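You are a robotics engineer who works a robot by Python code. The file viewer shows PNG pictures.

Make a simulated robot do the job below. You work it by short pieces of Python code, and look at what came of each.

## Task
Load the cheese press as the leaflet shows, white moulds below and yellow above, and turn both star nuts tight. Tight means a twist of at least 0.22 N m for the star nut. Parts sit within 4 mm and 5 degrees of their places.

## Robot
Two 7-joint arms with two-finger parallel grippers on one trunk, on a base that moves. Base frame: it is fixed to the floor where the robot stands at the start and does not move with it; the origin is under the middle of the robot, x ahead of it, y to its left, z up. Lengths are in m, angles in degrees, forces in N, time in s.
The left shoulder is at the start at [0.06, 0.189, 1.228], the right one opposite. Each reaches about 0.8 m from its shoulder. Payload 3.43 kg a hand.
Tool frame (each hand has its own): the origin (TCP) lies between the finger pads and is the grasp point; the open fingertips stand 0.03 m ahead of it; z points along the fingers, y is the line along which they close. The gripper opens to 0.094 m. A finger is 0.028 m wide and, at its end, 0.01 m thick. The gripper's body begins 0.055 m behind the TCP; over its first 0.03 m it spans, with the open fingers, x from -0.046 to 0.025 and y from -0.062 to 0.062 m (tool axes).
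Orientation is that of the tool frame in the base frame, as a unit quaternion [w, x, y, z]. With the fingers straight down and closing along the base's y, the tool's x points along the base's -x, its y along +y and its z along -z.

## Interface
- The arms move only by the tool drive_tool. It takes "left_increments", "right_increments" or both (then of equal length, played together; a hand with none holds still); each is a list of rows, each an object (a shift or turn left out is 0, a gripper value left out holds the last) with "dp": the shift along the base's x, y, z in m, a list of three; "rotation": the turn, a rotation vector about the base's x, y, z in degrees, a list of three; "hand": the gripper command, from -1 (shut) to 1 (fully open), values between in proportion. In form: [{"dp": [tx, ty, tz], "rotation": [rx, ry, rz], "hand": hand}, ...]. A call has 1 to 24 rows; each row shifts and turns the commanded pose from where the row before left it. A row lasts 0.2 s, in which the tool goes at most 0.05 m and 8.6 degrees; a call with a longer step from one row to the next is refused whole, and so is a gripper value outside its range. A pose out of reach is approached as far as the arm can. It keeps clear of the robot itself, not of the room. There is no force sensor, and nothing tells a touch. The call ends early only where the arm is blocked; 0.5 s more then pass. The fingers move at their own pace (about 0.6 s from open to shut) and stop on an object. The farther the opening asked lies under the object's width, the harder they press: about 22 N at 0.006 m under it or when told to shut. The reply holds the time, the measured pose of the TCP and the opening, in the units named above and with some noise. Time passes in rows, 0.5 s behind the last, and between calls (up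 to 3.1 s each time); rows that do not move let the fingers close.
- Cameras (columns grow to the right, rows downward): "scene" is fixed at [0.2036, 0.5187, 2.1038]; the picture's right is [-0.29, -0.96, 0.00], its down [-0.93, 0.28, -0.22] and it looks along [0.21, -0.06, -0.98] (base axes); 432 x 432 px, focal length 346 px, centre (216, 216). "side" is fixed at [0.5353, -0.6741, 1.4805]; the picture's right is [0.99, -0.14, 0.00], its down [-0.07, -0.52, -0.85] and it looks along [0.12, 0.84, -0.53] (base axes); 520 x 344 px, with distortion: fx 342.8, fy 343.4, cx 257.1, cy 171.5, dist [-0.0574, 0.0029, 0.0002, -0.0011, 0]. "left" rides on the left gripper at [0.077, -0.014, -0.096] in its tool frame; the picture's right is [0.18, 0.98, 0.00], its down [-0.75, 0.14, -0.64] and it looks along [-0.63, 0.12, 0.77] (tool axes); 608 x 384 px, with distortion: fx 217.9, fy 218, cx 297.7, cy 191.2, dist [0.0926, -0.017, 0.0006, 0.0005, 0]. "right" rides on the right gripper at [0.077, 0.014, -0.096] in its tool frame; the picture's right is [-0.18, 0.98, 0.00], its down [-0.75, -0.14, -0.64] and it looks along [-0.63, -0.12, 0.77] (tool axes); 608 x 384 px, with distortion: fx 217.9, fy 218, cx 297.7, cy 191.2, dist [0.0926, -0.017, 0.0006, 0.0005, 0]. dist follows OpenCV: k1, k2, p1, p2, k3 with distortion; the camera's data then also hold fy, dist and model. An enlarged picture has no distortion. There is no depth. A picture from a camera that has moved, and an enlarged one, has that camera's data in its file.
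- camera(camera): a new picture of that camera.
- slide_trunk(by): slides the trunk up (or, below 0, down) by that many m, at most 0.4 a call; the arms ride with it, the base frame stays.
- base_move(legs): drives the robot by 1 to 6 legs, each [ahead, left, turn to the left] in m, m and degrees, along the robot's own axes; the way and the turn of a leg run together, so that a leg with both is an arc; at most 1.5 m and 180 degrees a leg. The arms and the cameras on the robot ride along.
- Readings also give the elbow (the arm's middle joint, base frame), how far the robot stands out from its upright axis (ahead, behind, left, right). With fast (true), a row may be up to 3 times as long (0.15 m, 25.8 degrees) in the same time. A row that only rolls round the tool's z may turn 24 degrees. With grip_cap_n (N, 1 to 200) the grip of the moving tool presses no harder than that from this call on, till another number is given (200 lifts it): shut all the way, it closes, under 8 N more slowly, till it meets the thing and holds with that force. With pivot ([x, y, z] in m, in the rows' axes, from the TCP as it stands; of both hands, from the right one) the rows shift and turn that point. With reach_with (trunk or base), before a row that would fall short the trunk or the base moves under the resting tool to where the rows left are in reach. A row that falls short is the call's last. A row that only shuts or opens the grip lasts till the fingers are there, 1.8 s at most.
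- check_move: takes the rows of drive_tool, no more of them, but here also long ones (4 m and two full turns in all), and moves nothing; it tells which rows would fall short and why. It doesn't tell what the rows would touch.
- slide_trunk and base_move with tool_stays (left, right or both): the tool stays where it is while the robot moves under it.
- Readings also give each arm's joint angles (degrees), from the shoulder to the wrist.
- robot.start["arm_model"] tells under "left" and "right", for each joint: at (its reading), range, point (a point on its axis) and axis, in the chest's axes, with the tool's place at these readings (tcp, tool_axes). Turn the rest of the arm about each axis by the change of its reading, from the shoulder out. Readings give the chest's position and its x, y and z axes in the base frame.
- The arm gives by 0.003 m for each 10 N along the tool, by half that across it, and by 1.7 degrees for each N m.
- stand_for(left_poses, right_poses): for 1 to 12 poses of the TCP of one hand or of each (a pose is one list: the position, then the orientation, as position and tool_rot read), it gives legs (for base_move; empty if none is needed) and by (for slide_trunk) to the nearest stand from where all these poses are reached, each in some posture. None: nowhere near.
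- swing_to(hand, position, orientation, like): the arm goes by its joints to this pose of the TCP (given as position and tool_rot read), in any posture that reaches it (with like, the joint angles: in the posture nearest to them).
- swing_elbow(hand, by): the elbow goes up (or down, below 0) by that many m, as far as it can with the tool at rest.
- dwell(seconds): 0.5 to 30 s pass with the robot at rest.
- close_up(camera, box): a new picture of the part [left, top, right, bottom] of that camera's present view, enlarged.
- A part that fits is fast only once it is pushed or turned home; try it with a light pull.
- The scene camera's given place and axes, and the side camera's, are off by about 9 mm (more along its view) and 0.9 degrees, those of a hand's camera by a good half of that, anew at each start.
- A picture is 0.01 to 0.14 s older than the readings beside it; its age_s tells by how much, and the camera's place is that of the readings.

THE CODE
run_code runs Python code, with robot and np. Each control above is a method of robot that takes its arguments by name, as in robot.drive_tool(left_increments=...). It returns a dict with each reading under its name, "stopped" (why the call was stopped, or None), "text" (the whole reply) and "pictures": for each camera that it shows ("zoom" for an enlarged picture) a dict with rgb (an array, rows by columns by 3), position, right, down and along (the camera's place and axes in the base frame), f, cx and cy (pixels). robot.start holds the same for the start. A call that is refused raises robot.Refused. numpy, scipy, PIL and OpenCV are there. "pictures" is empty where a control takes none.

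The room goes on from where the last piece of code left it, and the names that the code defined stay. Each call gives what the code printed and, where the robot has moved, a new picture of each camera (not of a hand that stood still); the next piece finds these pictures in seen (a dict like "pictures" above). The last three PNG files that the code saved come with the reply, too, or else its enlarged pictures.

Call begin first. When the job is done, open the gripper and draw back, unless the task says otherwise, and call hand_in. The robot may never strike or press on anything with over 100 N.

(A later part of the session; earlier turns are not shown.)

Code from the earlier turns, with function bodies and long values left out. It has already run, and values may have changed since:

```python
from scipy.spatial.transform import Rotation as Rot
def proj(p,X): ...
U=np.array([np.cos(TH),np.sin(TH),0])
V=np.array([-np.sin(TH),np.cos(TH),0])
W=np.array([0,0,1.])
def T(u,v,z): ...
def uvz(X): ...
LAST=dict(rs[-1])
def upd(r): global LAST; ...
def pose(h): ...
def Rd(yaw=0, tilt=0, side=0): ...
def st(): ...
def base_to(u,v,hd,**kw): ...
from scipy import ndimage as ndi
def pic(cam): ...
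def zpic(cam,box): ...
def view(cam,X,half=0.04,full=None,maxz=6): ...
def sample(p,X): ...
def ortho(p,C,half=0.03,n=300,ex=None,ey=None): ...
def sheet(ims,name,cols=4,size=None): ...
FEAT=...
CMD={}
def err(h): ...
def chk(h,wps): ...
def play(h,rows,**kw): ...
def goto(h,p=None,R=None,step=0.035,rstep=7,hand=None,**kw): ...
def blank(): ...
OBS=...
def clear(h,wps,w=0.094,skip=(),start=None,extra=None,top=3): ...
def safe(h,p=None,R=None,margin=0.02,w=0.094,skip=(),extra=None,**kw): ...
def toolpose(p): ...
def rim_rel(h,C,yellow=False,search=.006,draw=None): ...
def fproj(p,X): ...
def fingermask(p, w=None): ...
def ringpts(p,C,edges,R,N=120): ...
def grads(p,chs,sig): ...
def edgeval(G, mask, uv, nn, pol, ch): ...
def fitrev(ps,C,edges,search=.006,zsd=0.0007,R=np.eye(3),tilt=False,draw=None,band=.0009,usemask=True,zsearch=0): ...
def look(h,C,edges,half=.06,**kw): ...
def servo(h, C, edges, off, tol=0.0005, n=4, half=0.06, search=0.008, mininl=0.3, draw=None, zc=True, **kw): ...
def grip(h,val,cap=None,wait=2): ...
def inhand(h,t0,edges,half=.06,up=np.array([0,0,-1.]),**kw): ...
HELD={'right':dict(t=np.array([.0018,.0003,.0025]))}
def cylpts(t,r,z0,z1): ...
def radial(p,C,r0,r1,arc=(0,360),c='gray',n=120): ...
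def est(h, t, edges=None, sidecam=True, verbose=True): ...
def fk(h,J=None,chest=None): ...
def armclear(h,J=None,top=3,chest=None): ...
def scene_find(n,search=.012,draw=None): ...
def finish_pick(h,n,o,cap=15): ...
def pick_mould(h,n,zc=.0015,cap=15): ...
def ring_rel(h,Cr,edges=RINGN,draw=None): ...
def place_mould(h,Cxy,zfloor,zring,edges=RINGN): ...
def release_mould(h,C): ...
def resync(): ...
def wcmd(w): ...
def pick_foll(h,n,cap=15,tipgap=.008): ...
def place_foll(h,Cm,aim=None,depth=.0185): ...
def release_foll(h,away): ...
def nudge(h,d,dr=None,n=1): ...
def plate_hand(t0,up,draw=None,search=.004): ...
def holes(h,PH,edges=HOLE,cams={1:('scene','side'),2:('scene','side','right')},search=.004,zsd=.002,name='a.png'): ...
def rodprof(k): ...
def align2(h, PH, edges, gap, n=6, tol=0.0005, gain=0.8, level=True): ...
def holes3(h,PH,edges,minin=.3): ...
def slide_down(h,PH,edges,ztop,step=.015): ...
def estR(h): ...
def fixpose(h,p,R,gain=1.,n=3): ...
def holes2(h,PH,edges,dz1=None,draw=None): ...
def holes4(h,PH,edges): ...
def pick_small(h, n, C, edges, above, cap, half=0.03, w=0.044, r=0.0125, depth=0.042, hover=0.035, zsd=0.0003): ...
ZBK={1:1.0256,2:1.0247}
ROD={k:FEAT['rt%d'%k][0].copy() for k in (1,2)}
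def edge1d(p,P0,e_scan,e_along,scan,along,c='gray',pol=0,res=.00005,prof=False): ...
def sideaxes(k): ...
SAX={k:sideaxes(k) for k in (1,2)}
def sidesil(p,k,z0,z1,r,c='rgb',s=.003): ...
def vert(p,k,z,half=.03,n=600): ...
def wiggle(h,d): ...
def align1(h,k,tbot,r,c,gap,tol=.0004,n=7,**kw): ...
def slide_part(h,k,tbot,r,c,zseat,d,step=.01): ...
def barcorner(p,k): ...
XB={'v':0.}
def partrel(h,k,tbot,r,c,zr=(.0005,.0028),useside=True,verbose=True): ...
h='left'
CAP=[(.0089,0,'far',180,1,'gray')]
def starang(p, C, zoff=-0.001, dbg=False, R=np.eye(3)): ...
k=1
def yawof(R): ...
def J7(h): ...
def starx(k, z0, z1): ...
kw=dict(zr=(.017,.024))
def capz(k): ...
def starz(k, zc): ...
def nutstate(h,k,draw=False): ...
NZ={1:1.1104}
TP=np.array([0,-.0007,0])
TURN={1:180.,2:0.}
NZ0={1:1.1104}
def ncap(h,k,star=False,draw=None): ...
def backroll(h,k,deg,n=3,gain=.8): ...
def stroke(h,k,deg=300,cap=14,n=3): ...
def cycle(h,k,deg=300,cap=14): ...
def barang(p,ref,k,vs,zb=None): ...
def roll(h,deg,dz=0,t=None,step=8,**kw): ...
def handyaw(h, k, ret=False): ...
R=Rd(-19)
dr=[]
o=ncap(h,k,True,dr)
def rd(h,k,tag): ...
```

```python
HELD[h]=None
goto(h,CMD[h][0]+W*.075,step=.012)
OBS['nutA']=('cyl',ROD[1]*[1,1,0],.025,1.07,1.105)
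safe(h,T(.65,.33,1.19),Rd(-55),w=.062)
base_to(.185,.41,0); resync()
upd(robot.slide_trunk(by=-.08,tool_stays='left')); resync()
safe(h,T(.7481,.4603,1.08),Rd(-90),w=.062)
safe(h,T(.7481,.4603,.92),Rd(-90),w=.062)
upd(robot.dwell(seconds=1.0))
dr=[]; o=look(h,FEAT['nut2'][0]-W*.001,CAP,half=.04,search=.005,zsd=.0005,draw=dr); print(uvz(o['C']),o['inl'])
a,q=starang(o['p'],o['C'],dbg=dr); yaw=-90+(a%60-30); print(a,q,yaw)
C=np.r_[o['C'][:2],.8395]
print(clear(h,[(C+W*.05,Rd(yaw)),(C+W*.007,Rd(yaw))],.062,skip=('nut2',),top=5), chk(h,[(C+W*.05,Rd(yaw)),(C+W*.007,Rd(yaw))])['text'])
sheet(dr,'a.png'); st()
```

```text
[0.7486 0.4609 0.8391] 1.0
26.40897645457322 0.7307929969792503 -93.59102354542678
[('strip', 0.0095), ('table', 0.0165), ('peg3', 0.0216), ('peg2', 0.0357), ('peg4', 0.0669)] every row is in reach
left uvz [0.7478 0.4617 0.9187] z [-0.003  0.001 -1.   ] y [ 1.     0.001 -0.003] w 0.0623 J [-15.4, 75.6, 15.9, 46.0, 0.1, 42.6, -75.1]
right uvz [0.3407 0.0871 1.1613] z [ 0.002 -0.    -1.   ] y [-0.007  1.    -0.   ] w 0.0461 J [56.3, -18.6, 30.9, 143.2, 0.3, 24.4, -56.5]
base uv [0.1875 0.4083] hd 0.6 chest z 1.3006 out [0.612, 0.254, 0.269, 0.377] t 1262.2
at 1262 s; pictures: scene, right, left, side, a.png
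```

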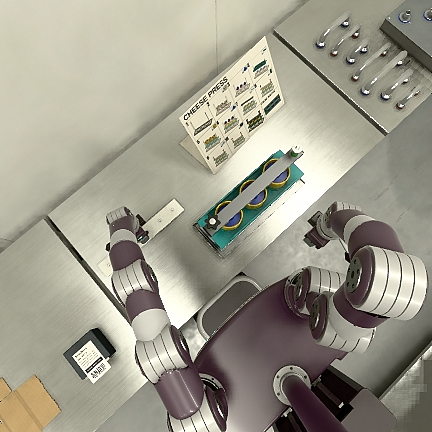

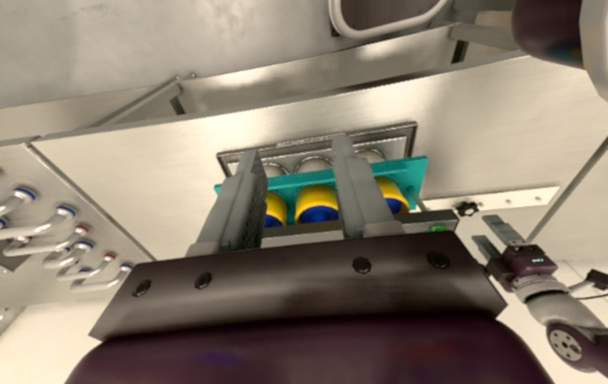

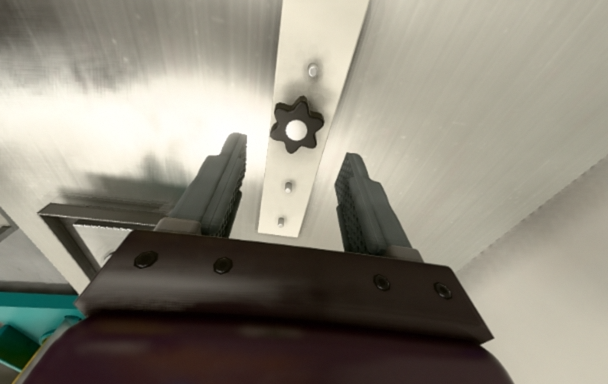

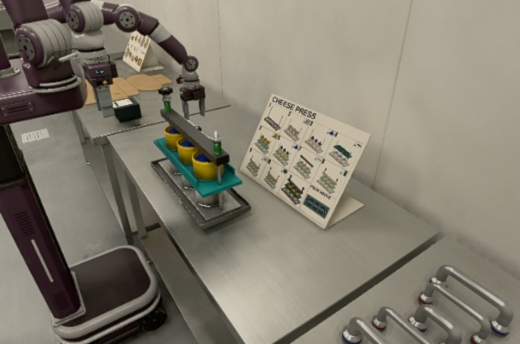

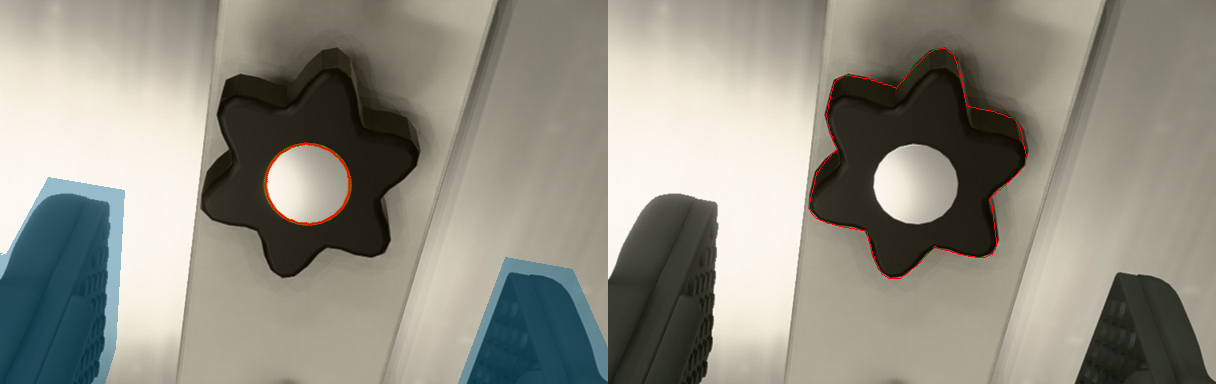

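```python
goto(h,CMD[h][0]-W*.02,Rd(yaw),step=.015)
pick_small(h,'nut2',C,CAP,.008,14,half=.035,w=.062,r=.024,depth=.033,hover=.04,zsd=.0005); st()
```

```text
servo [  1.49   0.51 -11.79] inl 1.0 at [0.7476 0.4592 0.8394]
  servo [ 0.18 -0.59  0.71] inl 1.0 at [0.7489 0.4597 0.8389]
near grasp [ 0.37 -0.19 -5.6 ] 1.0
at grasp [-0.24 -0.27  0.22] 1.0 [ 0.8  2.2 -0.2]
width 0.0465
in hand [-0.0003 -0.0011  0.0078] [-0.0006 -0.0007  0.0076] 1.0 0.0465
left uvz [0.75   0.4618 0.8722] z [-0.002  0.003 -1.   ] y [ 0.998 -0.063 -0.002] w 0.0465 J [-15.4, 86.6, 12.2, 37.9, -0.2, 43.3, -78.5]
right uvz [0.3407 0.0871 1.1613] z [ 0.002 -0.    -1.   ] y [-0.007  1.    -0.   ] w 0.0461 J [56.3, -18.6, 30.9, 143.2, 0.3, 24.4, -56.5]
base uv [0.1875 0.4083] hd 0.6 chest z 1.3006 out [0.613, 0.254, 0.269, 0.377] t 1269.1
at 1269 s; pictures: scene, left, side, a.png
```

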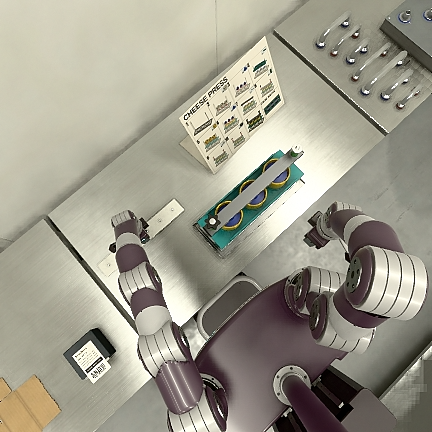

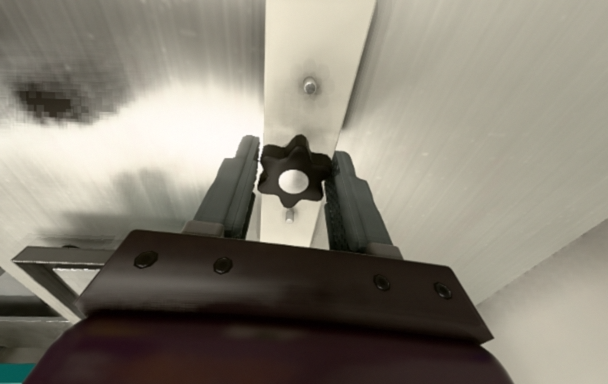

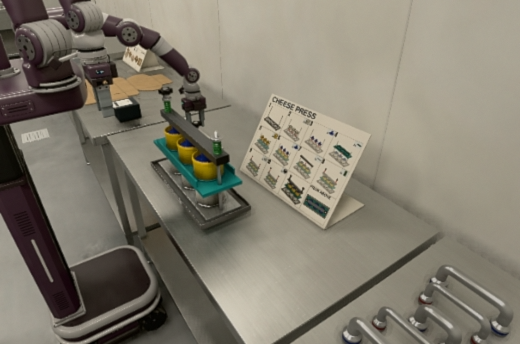

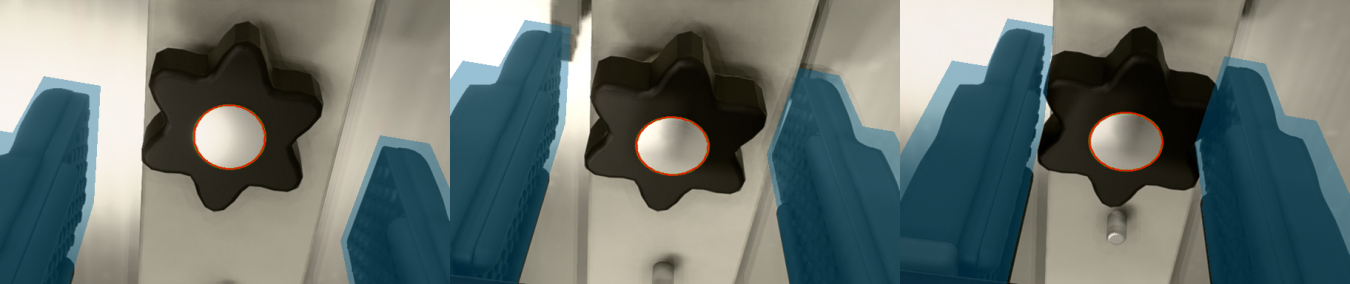

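```python
ex=HELD[h]['ex']
goto(h,CMD[h][0]+W*.05,step=.02)
safe(h,T(.74,.455,1.10),Rd(yaw),w=.047,extra=ex)
upd(robot.slide_trunk(by=.08)); resync()
safe(h,T(.65,.41,1.21),Rd(-50),w=.047,extra=ex)
safe(h,T(.607,.345,1.21),Rd(-27),w=.047,extra=ex)
base_to(.15,-.03,0); resync(); st()
dr=[]; o=inhand(h,HELD[h]['t'],CAP,half=.035,search=.003,zsd=.001,draw=dr,up=HELD[h]['up']); print(o['t'],o['inl'])
a,q=starang(o['p'],o['C'],dbg=dr); print(a,q,(a-yawof(o['tR'])+30)%60-30)
ps=view('side',o['C']-W*.02,.05)
im2=ortho(ps,o['C']-W*.015,.035,600,ex=SAX[2][0],ey=-W)
sheet([dr[1],im2],'a.png')
```

```text
left uvz [ 0.5689 -0.106   1.2108] z [-0.     0.004 -1.   ] y [0.459 0.888 0.004] w 0.0465 J [-35.2, 29.6, 22.2, 83.9, -0.2, 44.4, 7.8]
right uvz [ 0.3014 -0.3655  1.2406] z [ 0.002 -0.    -1.   ] y [-0.005  1.    -0.   ] w 0.0461 J [56.2, -18.3, 29.1, 144.0, 0.3, 25.2, -56.4]
base uv [ 0.1508 -0.0381] hd 0.2 chest z 1.3774 out [0.474, 0.253, 0.278, 0.379] t 1281.0
[-0.0003 -0.0008  0.0071] 1.0
32.096529483917585 0.8403710719268372 -0.4749189018590414
at 1281 s; pictures: scene, right, left, side, a.png
```

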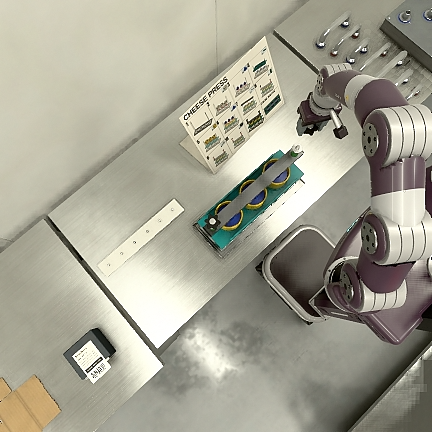

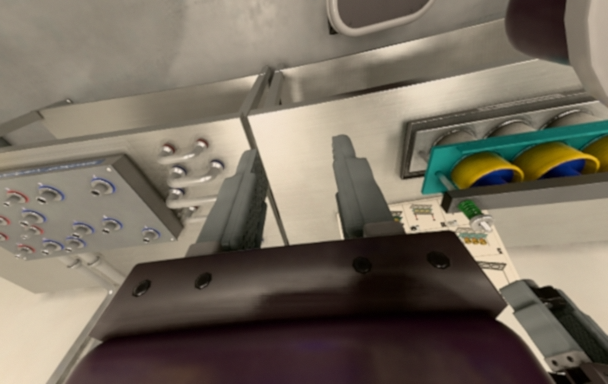

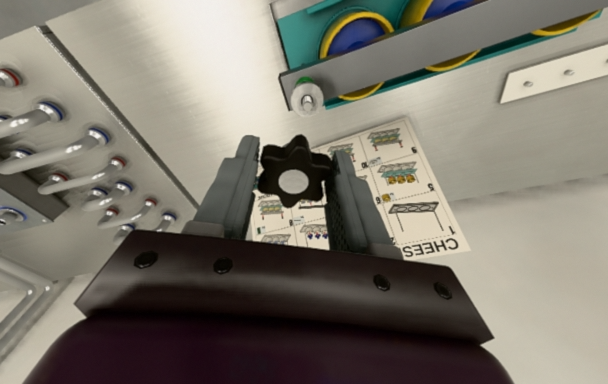

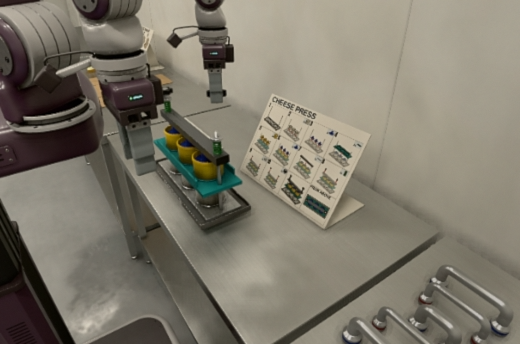

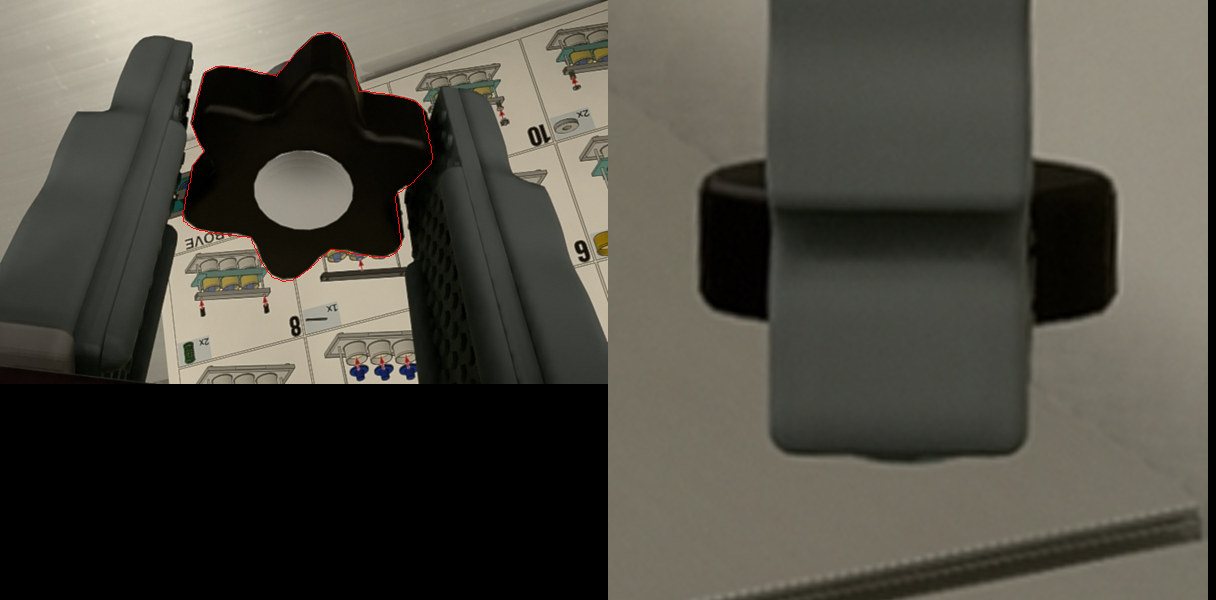

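```python
k=2; HELD[h]['t']=np.array([-.0005,-.0007,.0075]); tbot=HELD[h]['t']+np.array([0,0,.029]); XB['v']=0
R=Rd(-27); goto(h,ROD[k]+W*.05-R@tbot,R,step=.025); goto(h,ROD[k]+W*.016-R@tbot,R,step=.012)
d=align1(h,k,tbot,.0243,'gray',.009,tol=.0005,n=4,**kw)
nudge(h,d*[.5,.5,0]-W*.004,n=3)
d=align1(h,k,tbot,.0243,'gray',.003,tol=.0004,n=7,**kw)
ps=view('side',ROD[k]*[1,1,0]+W*1.095,.04)
sheet([vert(ps,k,1.095,.03),view(h,ROD[k],.04)['rgb']],'a.png'); st()
```

```text
x 0.41 (own 0.31) y -4.12 side 0.43 r 24.30 q 6.11 gap 15.9 q [12.5  8.4] err [1.  2.7 0.6]
  x 0.44 (own 0.53) y 0.77 side 0.40 r 24.48 q 6.39 gap 8.6 q [11.8  7.9] err [ 0.3  2.  -1.1]
  x 0.37 (own 0.37) y 0.43 side 0.38 r 24.45 q 6.37 gap 8.8 q [11.7  8. ] err [ 0.   2.  -1.2]
  x -0.53 (own -0.57) y 0.19 side -0.52 r 24.45 q 6.58 gap 8.9 q [11.4  7.8] err [ 0.6  2.5 -0.1]
  x -0.04 (own -0.13) y 0.31 side -0.02 r 24.45 q 6.63 gap 5.9 q [11.9  7.9] err [1.1 1.3 1.3]
  x 0.05 (own -0.34) y -0.35 side 0.13 r 24.40 q 5.91 gap 3.1 q [12.   8.1] err [0.9 1.7 0.6]
left uvz [ 0.5686 -0.0928  1.1291] z [ 0.004 -0.002 -1.   ] y [0.454 0.891 0.   ] w 0.0465 J [-33.9, 36.7, 27.4, 82.9, -0.1, 32.7, 6.9]
right uvz [ 0.3027 -0.3651  1.2415] z [ 0.002 -0.002 -1.   ] y [-0.005  1.    -0.002] w 0.0461 J [56.2, -18.3, 29.1, 144.0, 0.2, 25.2, -56.4]
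base uv [ 0.1508 -0.0381] hd 0.2 chest z 1.3765 out [0.472, 0.253, 0.279, 0.378] t 1288.2
at 1288 s; pictures: scene, left, side, a.png
```

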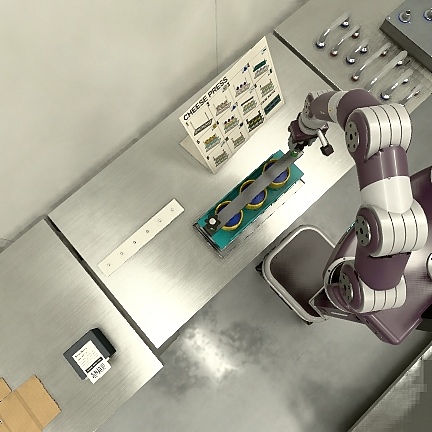

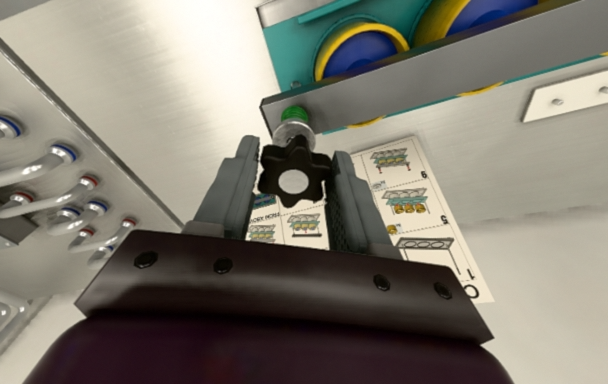

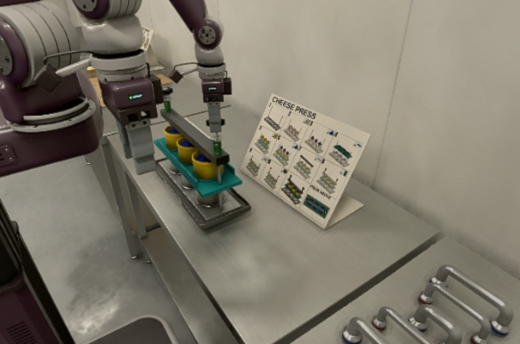

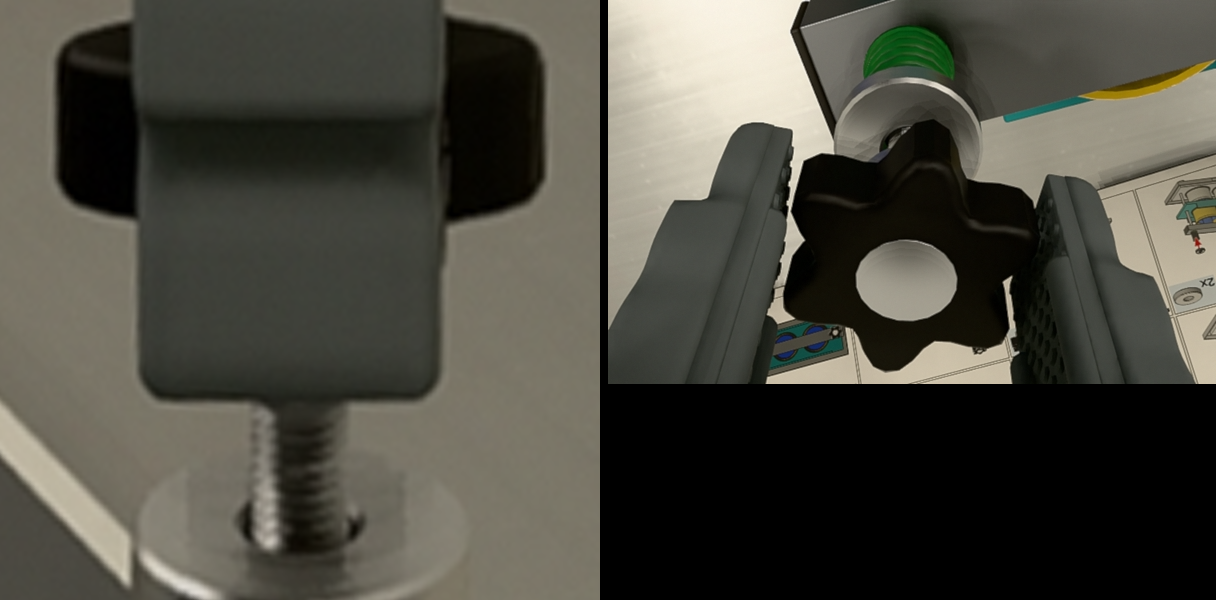

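```python
prev=None
for i in range(10):
    nudge(h,d*[.5,.5,0]-W*.0016,n=2); d=partrel(h,k,tbot,.0243,'gray',**kw)
    o=inhand(h,HELD[h]['t'],CAP,half=.03,search=.003,zsd=.001,up=HELD[h]['up'])
    sz=starz(k,ROD[k][2]-d[2]+.0118); print('    cmd z %.4f'%CMD[h][0][2],(o['t']*1000).round(2),'underside',(sz*1000).round(2))
    if err(h)[0][2]>2.4 or o['t'][2]<.0064 or (d[2]>.0065 and prev is not None and prev-sz.mean()<.0003): break
    prev=sz.mean()
sheet([vert(view('side',ROD[k]*[1,1,0]+W*1.085,.04),k,1.085,.03,n=500)],'a.png'); st()
```

```text
x 0.64 (own 0.61) y -0.40 side 0.58 r 24.40 q 6.01 gap 2.3 q [11.1  7.8] err [-0.8  2.4  0.6]
    cmd z 1.1269 [-0.39 -0.79  7.26] underside [1102.29 1102.69]
  x 0.37 (own 0.42) y -0.01 side 0.33 r 24.40 q 5.92 gap 0.8 q [11.   7.9] err [-0.4  2.8  0.7]
    cmd z 1.1253 [-0.39 -0.79  7.27] underside [1100.   1100.25]
  x -0.04 (own -0.03) y 0.42 side -0.05 r 24.43 q 6.19 gap -1.7 q [10.3  7.7] err [-0.2  2.2 -1.3]
    cmd z 1.1237 [-0.38 -0.79  7.26] underside [1098.2 1098.2]
  x 0.48 (own 0.20) y 0.56 side 0.55 r 24.43 q 6.42 gap -3.3 q [9.8 7.9] err [-0.9  2.2  0.6]
    cmd z 1.1221 [-0.39 -0.79  7.27] underside [1096.53 1096.93]
  x 0.31 (own 0.16) y 0.64 side 0.30 r 24.43 q 6.60 gap -4.4 q [9.9 7.7] err [-1.   2.   0.6]
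    cmd z 1.1205 [-0.37 -0.79  7.24] underside [1094.92 1095.07]
  x -0.16 (own -0.27) y 0.09 side -0.17 r 24.40 q 5.97 gap -6.5 q [10.1  8.2] err [ 0.   2.1 -0.3]
    cmd z 1.1189 [-0.4  -0.79  7.28] underside [1093.58 1093.28]
  x 0.13 (own -0.02) y -0.14 side 0.13 r 24.40 q 6.14 gap -7.2 q [9.  7.5] err [-0.7  1.   0.3]
    cmd z 1.1173 [-0.47 -0.68  7.66] underside [1092.55 1092.5 ]
  x 0.04 (own -0.34) y -0.13 side 0.10 r 24.43 q 6.14 gap -7.6 q [9.9 7.9] err [-0.7  1.   1.9]
    cmd z 1.1157 [-0.57 -0.67  7.76] underside [1092.52 1092.47]
left uvz [ 0.568  -0.0935  1.1176] z [ 0.005 -0.003 -1.   ] y [0.454 0.891 0.   ] w 0.0465 J [-34.0, 38.2, 27.7, 82.1, -0.1, 31.7, 6.9]
right uvz [ 0.3015 -0.3641  1.241 ] z [ 0.002 -0.002 -1.   ] y [-0.005  1.    -0.002] w 0.0461 J [56.2, -18.3, 29.1, 144.0, 0.2, 25.1, -56.4]
base uv [ 0.1508 -0.0381] hd 0.2 chest z 1.3764 out [0.472, 0.253, 0.279, 0.377] t 1293.2
at 1293 s; pictures: scene, left, side, a.png
```

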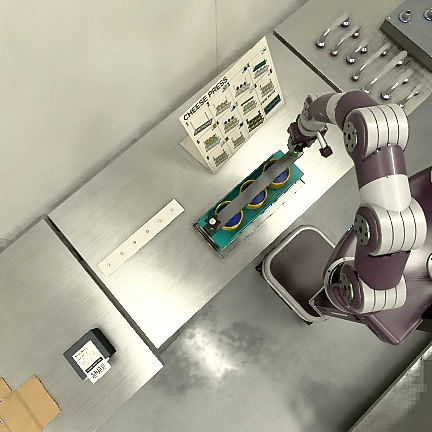

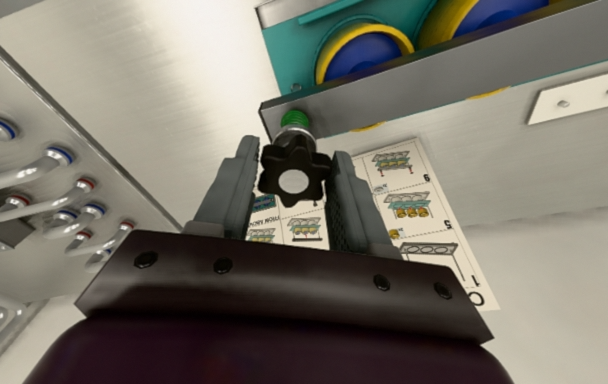

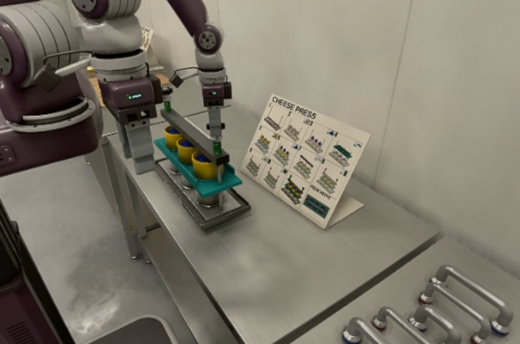

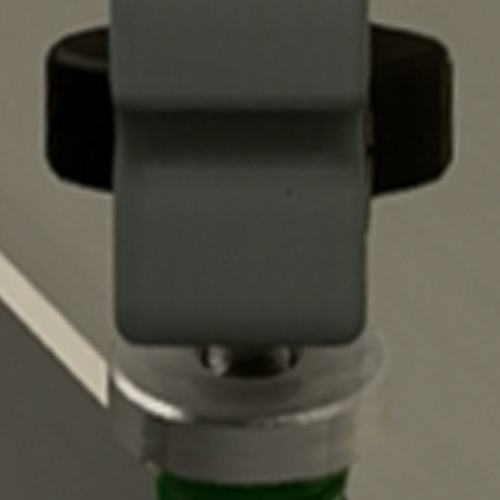

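```python
NZ0[2]=1.1102; TURN[2]=0.
o=ncap(h,k,True); A0=o['a']; print('start angle',A0,o['rel'],(o['t']*1000).round(1),uvz(o['C']))
nudge(h,W*.0008)
for i in range(3):
    roll(h,-50,dz=-50/360*.0015,t=TP); TURN[k]+=50; o=ncap(h,k,True); print('rel %.1f q %.2f'%(o['rel'],o['q']),(o['t']*1000).round(1),err(h)[0].round(1),J7(h))
def sideim(k,z=1.085): return vert(view('side',ROD[k]*[1,1,0]+W*z,.04),k,z,.03,n=500)
i1=sideim(k); e1=err(h)[0][2]
nudge(h,W*.003,n=3); i2=sideim(k); o=ncap(h,k); print('pull',e1,err(h)[0].round(1),(o['t']*1000).round(1))
nudge(h,-W*.0018,n=2); print(err(h)[0].round(1))
sheet([i1,i2],'a.png')
```

```text
start angle 32.67615312685267 -0.2652992014070463 [-0.3 -0.7  7.4] [ 0.5673 -0.0943  1.11  ]
rel -0.4 q 0.59 [-0.6 -0.6  7.9] [0.5 2.4 1.1] -43.5
rel -0.0 q 0.60 [-0.5 -0.7  7.8] [1.1 2.8 1.6] -92.9
rel 0.2 q 0.43 [-0.6 -0.8  7.9] [1.8 3.  1.6] -142.3
pull 1.593275404341954 [ 1.9  3.  -1.4] [-0.7 -0.8  8. ]
[1.8 3.1 0.4]
at 1300 s; pictures: scene, left, side, a.png
```

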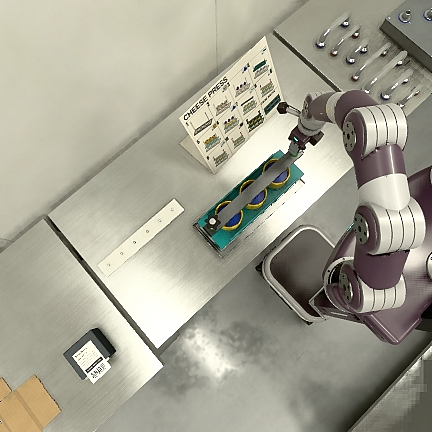

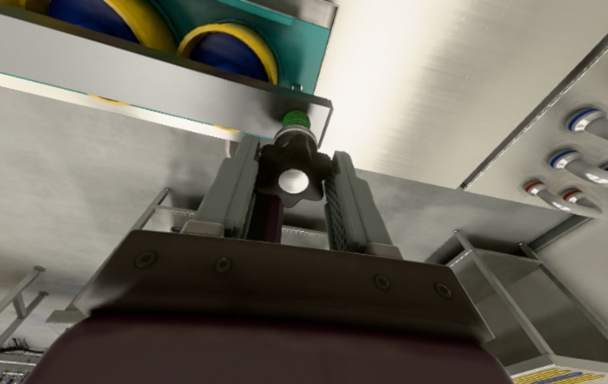

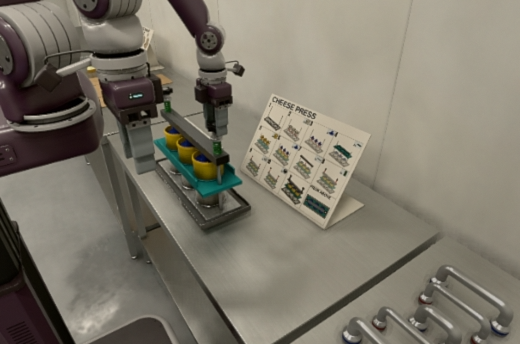

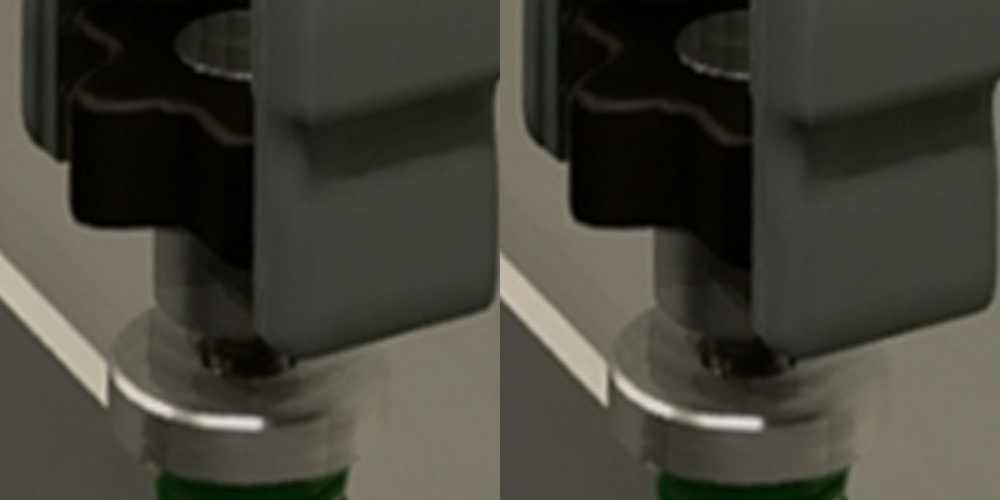

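```python
HELD[h]=None
grip(h,wcmd(.062),14,wait=3); nudge(h,-W*.003,n=2)
for i in range(4):
    ok=cycle(h,k)
    if not ok: break
sheet([sideim(k,1.08)],'a.png'); st()
```

```text
y offs [-1.2 -0.3  0.  -1.5] shift [0.36 0.83 0.  ] tz [4.6 3.8 4.1 5.4]
  grip w 0.0466 rel 0.1 err [0.2 1.9 0.4] | rel 0.6 (q 0.5) ez 0.4 eyaw -0.08 | rel -0.1 (q 0.6) ez -0.2 eyaw 0.06 | rel 0.4 (q 0.4) ez -0.3 eyaw 0.11 | J7 -143 turn 450
  y offs [-0.8 -0.1 -0.3 -1.6] shift [0.58 0.54 0.  ] tz [4.4 4.  4.4 4.5]
  grip w 0.0466 rel 0.1 err [ 1.9  1.4 -0.3] | rel 0.5 (q 0.5) ez -0.4 eyaw 0.07 | rel 0.1 (q 0.6) ez -0.1 eyaw -0.04 | rel 0.5 (q 0.4) ez -0.1 eyaw 0.22 | J7 -143 turn 750
  y offs [ 0.1 -0.7 -0.8 -0.2] shift [-0.06 -0.34  0.  ] tz [4.9 3.6 4.4 5.1]
  grip w 0.0465 rel 0.6 err [1.6 1.1 0.5] | rel 1.0 (q 0.5) ez 0.4 eyaw -0.03 | rel 0.6 (q 0.6) ez -0.8 eyaw -0.04 | rel 0.9 (q 0.5) ez -0.8 eyaw 0.00 | J7 -143 turn 1050
  y offs [-0.7 -1.1 -1.5  0.1] shift [-0.27 -0.41  0.  ] tz [5.  4.2 3.8 4.4]
  grip w 0.0468 rel 0.7 err [-0.3  0.3 -0.2] | rel 1.2 (q 0.5) ez 0.2 eyaw -0.19 | rel 0.9 (q 0.6) ez 0.6 eyaw -0.40 | rel 1.2 (q 0.5) ez -0.5 eyaw -0.11 | J7 -143 turn 1350
left uvz [ 0.57   -0.093   1.1088] z [ 0.003  0.004 -1.   ] y [ 0.05  -0.999 -0.003] w 0.0468 J [-34.1, 38.2, 30.8, 78.9, -0.4, 32.0, -142.8]
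right uvz [ 0.302  -0.3627  1.2417] z [ 0.002 -0.002 -1.   ] y [-0.005  1.    -0.002] w 0.0461 J [56.2, -18.3, 29.1, 144.0, 0.2, 25.2, -56.4]
base uv [ 0.1508 -0.0381] hd 0.2 chest z 1.3761 out [0.523, 0.253, 0.279, 0.377] t 1386.0
at 1386 s; pictures: scene, left, side, a.png
```

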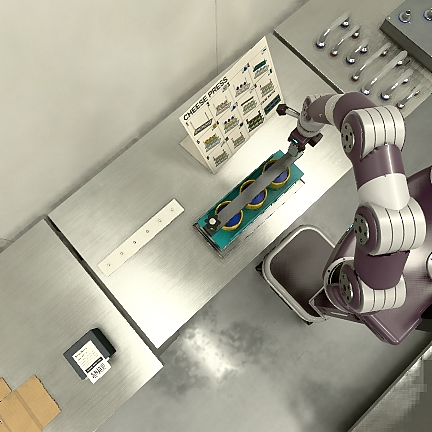

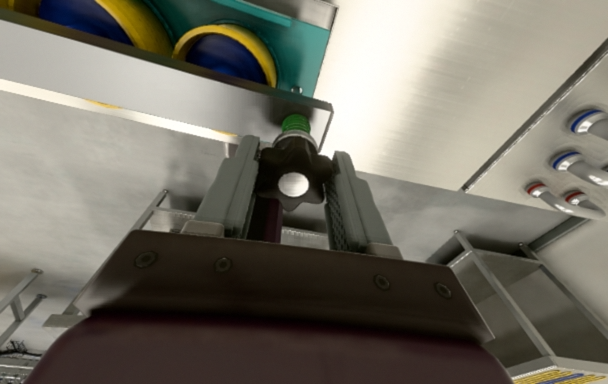

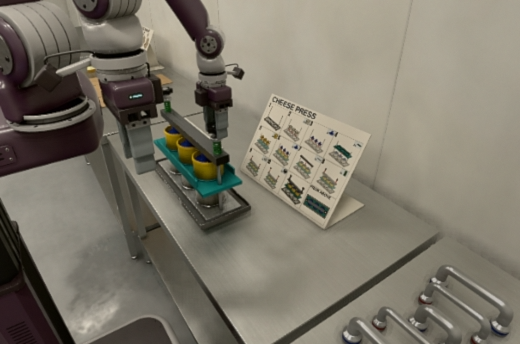

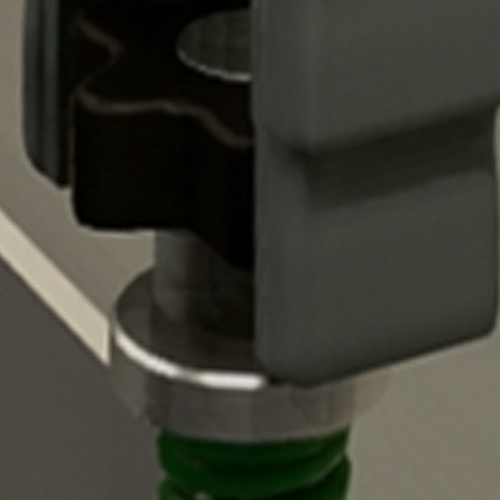

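```python
grip(h,wcmd(.062),14,wait=3)
x=backroll(h,k,240,n=3,gain=.6); nudge(h,x)
grip(h,-1,200,wait=4); o=ncap(h,k,True); print('rel',o['rel'],yawof(CMD[h][1]))
roll(h,-40,dz=-.0002,t=TP); TURN[k]+=40; o=ncap(h,k,True); print('rel',o['rel'])
roll(h,-40,dz=-.0002,t=TP); TURN[k]+=40; rd(h,k,'80')
for i in range(4): roll(h,-2,t=TP); TURN[k]+=2; rd(h,k,'turn')
for i in range(10): roll(h,-1,t=TP); rd(h,k,'turn')
blank()
```

```text
y offs [-1.3  0.  -0.5 -0.2] shift [0.03 0.34 0.  ] tz [4.9 4.7 4.9 5. ]
rel 1.1965288829216192 63.0
rel 1.1594639342716384
80       cmd -17.00 lag cam 0.659 (n11) read 0.69 J7 17.7 | rel 1.15 nut 44.81 q 0.51 w 0.0465 t [ 1.3 -0.7  4.3]
turn     cmd -19.00 lag cam 0.670 (n11) read 0.74 J7 15.7 | rel 1.26 nut 42.93 q 0.52 w 0.0465 t [ 1.  -0.6  4.5]
turn     cmd -21.00 lag cam 0.696 (n11) read 0.67 J7 13.6 | rel 3.17 nut 42.87 q 0.53 w 0.0465 t [ 0.3 -0.6  4.6]
turn     cmd -23.00 lag cam 0.604 (n11) read 0.49 J7 11.4 | rel 5.22 nut 42.82 q 0.53 w 0.0463 t [ 0.9 -0.7  4.6]
turn     cmd -25.00 lag cam 0.735 (n11) read 0.66 J7 9.4 | rel 7.02 nut 42.75 q 0.52 w 0.0460 t [ 0.4 -0.6  4.8]
turn     cmd -26.00 lag cam 0.346 (n11) read 0.29 J7 8.0 | rel 8.58 nut 42.92 q 0.50 w 0.0457 t [ 0.9 -0.7  4.4]
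turn     cmd -27.00 lag cam 0.625 (n11) read 0.60 J7 7.2 | rel 9.32 nut 42.95 q 0.49 w 0.0459 t [ 0.9 -0.7  4.6]
turn     cmd -28.00 lag cam 0.300 (n11) read 0.34 J7 5.8 | rel 10.42 nut 42.72 q 0.47 w 0.0455 t [ 1.1 -0.7  4.5]
turn     cmd -29.00 lag cam 0.387 (n11) read 0.31 J7 5.1 | rel 11.30 nut 42.69 q 0.47 w 0.0457 t [ 0.7 -0.6  4.6]
turn     cmd -30.00 lag cam 0.454 (n11) read 0.39 J7 4.1 | rel 12.45 nut 42.90 q 0.44 w 0.0452 t [ 0.9 -0.7  4.5]
turn     cmd -31.00 lag cam 0.377 (n11) read 0.36 J7 3.0 | rel 13.50 nut 42.88 q 0.43 w 0.0451 t [ 1.2 -0.7  4.4]
turn     cmd -32.00 lag cam 0.828 (n11) read 0.78 J7 2.2 | rel 13.99 nut 42.81 q 0.42 w 0.0453 t [ 1.3 -0.8  4.4]
turn     cmd -33.00 lag cam 0.785 (n11) read 0.86 J7 1.4 | rel 14.14 nut 41.93 q 0.41 w 0.0453 t [ 1.1 -0.7  4.5]
turn     cmd -34.00 lag cam 0.834 (n10) read 0.83 J7 0.5 | rel 14.23 nut 41.07 q 0.40 w 0.0450 t [ 1.3 -0.7  4.3]
turn     cmd -35.00 lag cam 0.772 (n10) read 0.68 J7 -0.5 | rel 14.19 nut 39.96 q 0.39 w 0.0450 t [ 1.1 -0.7  4.4]
at 1405 s; pictures: scene, left, side, a.png
```

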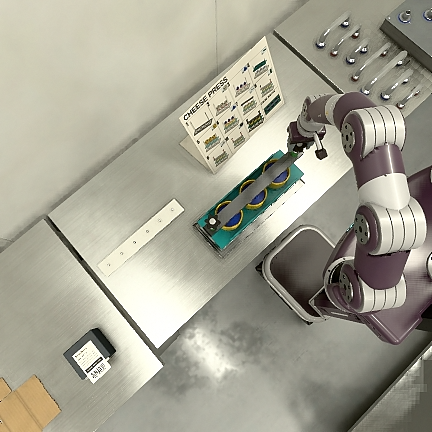

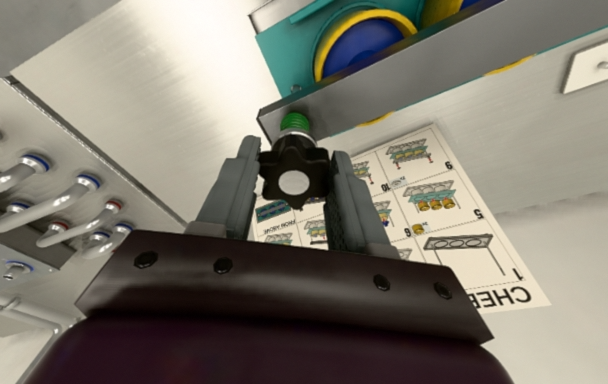

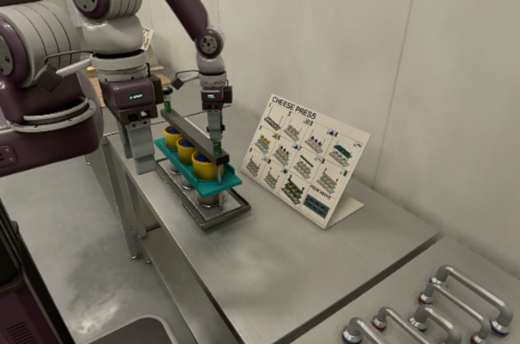

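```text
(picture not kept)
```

```python
upd(robot.dwell(seconds=1)); rd(h,k,'dwell')
grip(h,wcmd(.062),200,wait=3); rd(h,k,'open')
for i in range(3): roll(h,-1,t=TP); rd(h,k,'free')
roll(h,20,t=TP); rd(h,k,'back')
for i in range(2): roll(h,-1,t=TP); rd(h,k,'free')
dr=[]; o=ncap(h,k,True,dr)
sheet([sideim(k,1.08)]+dr,'a.png')
```

```text
dwell    cmd -35.00 lag cam 0.748 (n10) read 0.68 J7 -0.4 | rel 14.21 nut 39.95 q 0.39 w 0.0450 t [ 1.1 -0.7  4.4]
open     cmd -35.00 lag cam 0.199 (n10) read 0.22 J7 -0.8 | rel 15.28 nut 40.47 q 0.49 w 0.0619 t [ 0.3 -0.6  4.7]
free     cmd -36.00 lag cam 0.188 (n10) read 0.30 J7 -1.9 | rel 16.03 nut 40.21 q 0.48 w 0.0619 t [-0.2 -1.6  4.9]
free     cmd -37.00 lag cam 0.292 (n9) read 0.15 J7 -2.8 | rel 16.88 nut 40.18 q 0.47 w 0.0619 t [ 0.1 -1.3  4.1]
free     cmd -38.00 lag cam 0.219 (n9) read 0.11 J7 -3.8 | rel 17.87 nut 40.09 q 0.48 w 0.0619 t [ 0.3 -1.   4.5]
back     cmd -18.00 lag cam 0.023 (n11) read -0.03 J7 16.2 | rel -1.09 nut 40.94 q 0.58 w 0.0619 t [-0.3 -1.8  4. ]
free     cmd -19.00 lag cam 0.132 (n11) read 0.05 J7 14.0 | rel 0.02 nut 41.16 q 0.58 w 0.0619 t [ 0.  -2.6  4.6]
free     cmd -20.00 lag cam 0.017 (n11) read 0.02 J7 13.0 | rel 1.02 nut 41.04 q 0.58 w 0.0619 t [-0.2 -1.5  4.8]
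at 1410 s; pictures: scene, left, side, a.png
```

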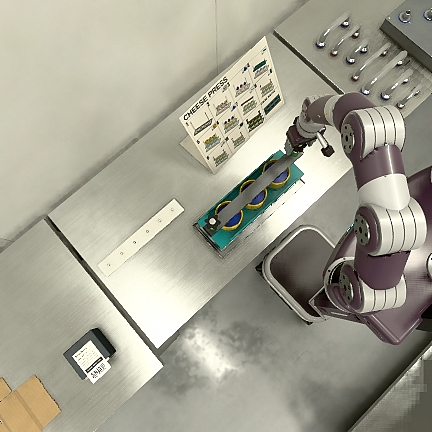

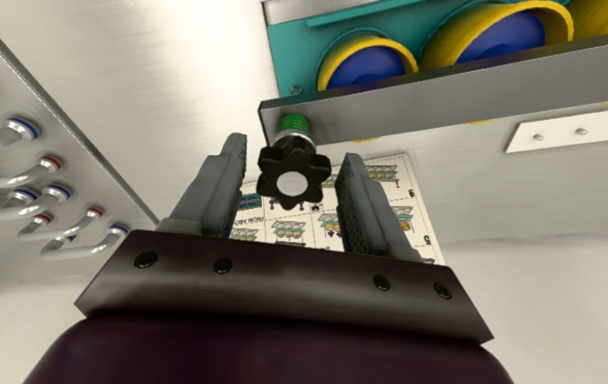

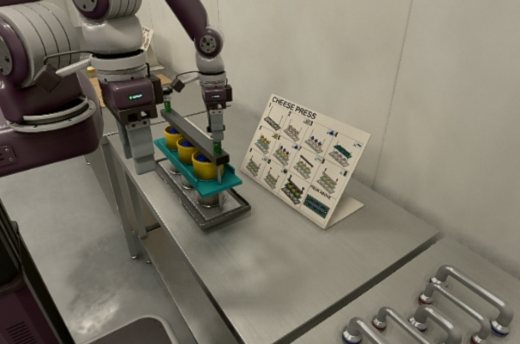

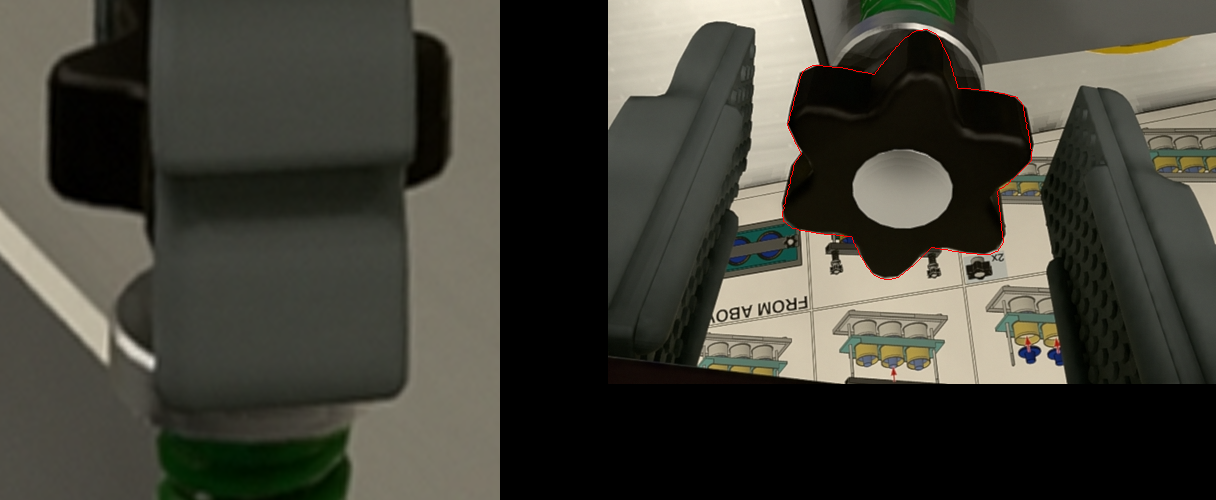

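```python
def snug(h,k,lim=.78,nmax=14):
    o=ncap(h,k); nudge(h,o['tR'][:,1]*(o['t'][1]-TP[1])*.8)
    roll(h,-1,t=TP); b0,a0=rd(h,k,'open')
    grip(h,-1,200,wait=4); l,a=rd(h,k,'grip'); y0=yawof(CMD[h][1]); a1=a
    for i in range(nmax):
        roll(h,-2,t=TP); l,a=rd(h,k,'turn')
        slip=(y0-yawof(CMD[h][1]))-((a1-a+30)%60-30)
        if l-max(b0,.1)>lim or slip>4: break
    upd(robot.dwell(seconds=1)); l,a=rd(h,k,'dwell')
    grip(h,wcmd(.062),200,wait=3); l2,a2=rd(h,k,'open'); print('spring-back %.2f deg = %.2f N m; nut turned %.1f'%(l-l2,(l-l2)/1.7,(a0-a2+30)%60-30))
roll(h,17,t=TP); snug(h,k); blank()
```

```text
open     cmd -4.00 lag cam 0.145 (n11) read 0.19 J7 29.6 | rel -14.56 nut 41.58 q 0.59 w 0.0619 t [ 1.1 -0.7  4.7]
grip     cmd -4.00 lag cam 0.110 (n11) read 0.19 J7 29.8 | rel -14.55 nut 41.56 q 0.50 w 0.0448 t [ 0.6 -0.7  4.8]
turn     cmd -6.00 lag cam 0.921 (n11) read 0.68 J7 28.5 | rel -14.65 nut 40.27 q 0.48 w 0.0448 t [ 0.5 -0.7  5. ]
turn     cmd -8.00 lag cam 1.031 (n11) read 0.93 J7 26.7 | rel -14.87 nut 38.16 q 0.47 w 0.0448 t [ 0.6 -0.7  4.9]
dwell    cmd -8.00 lag cam 0.905 (n11) read 0.93 J7 26.6 | rel -14.90 nut 38.00 q 0.47 w 0.0448 t [ 0.6 -0.7  4.9]
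open     cmd -8.00 lag cam -0.083 (n11) read -0.11 J7 25.7 | rel -14.18 nut 37.74 q 0.56 w 0.0620 t [ 0.1 -0.5  4.1]
spring-back 0.99 deg = 0.58 N m; nut turned 3.8
at 1417 s; pictures: scene, left, side, a.png
```

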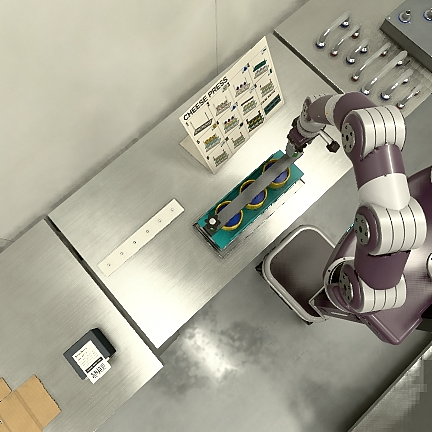

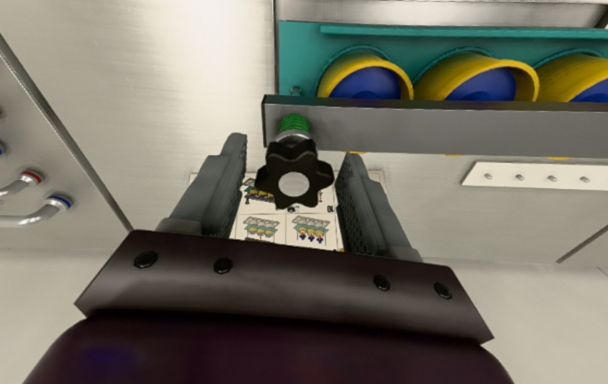

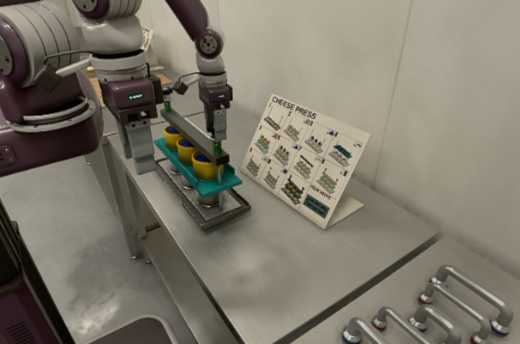

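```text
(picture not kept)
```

```python
goto(h,CMD[h][0]+W*.085,step=.012)
OBS['nutB']=('cyl',ROD[2]*[1,1,0],.025,1.07,1.105)
i1=vert(view('side',ROD[2]*[1,1,0]+W*1.065,.055),2,1.065,.05,n=700)
safe(h,T(.60,-.08,1.195),Rd(-4),w=.062)
base_to(.182,.307,0); resync()
k=1; R=Rd(-3)
safe(h,np.r_[ROD[1][:2],1.16],R,w=.062,margin=.015)
i2=vert(view('side',ROD[1]*[1,1,0]+W*1.065,.055),1,1.065,.05,n=700)
dr=[]; o=ncap(h,k,True,dr); print(uvz(o['C']),o['inl'],o['a'],o['q'])
sheet([i2,i1],'a.png'); sheet(dr,'b.png'); st()
```

```text
[0.5684 0.2658 1.1043] 1.0 41.12796891069228 0.5368113161260715
left uvz [0.5696 0.2662 1.1584] z [ 0.006  0.    -1.   ] y [0.052 0.999 0.001] w 0.062 J [-34.7, 25.7, 32.3, 89.4, -0.5, 32.4, 31.8]
right uvz [ 0.3342 -0.0212  1.2418] z [ 0.002 -0.    -1.   ] y [-0.005  1.    -0.   ] w 0.0461 J [56.1, -18.3, 29.1, 144.0, 0.2, 25.2, -56.3]
base uv [0.1846 0.2998] hd 0.6 chest z 1.3766 out [0.442, 0.251, 0.279, 0.378] t 1424.5
at 1425 s; pictures: scene, right, left, side, a.png, b.png
```

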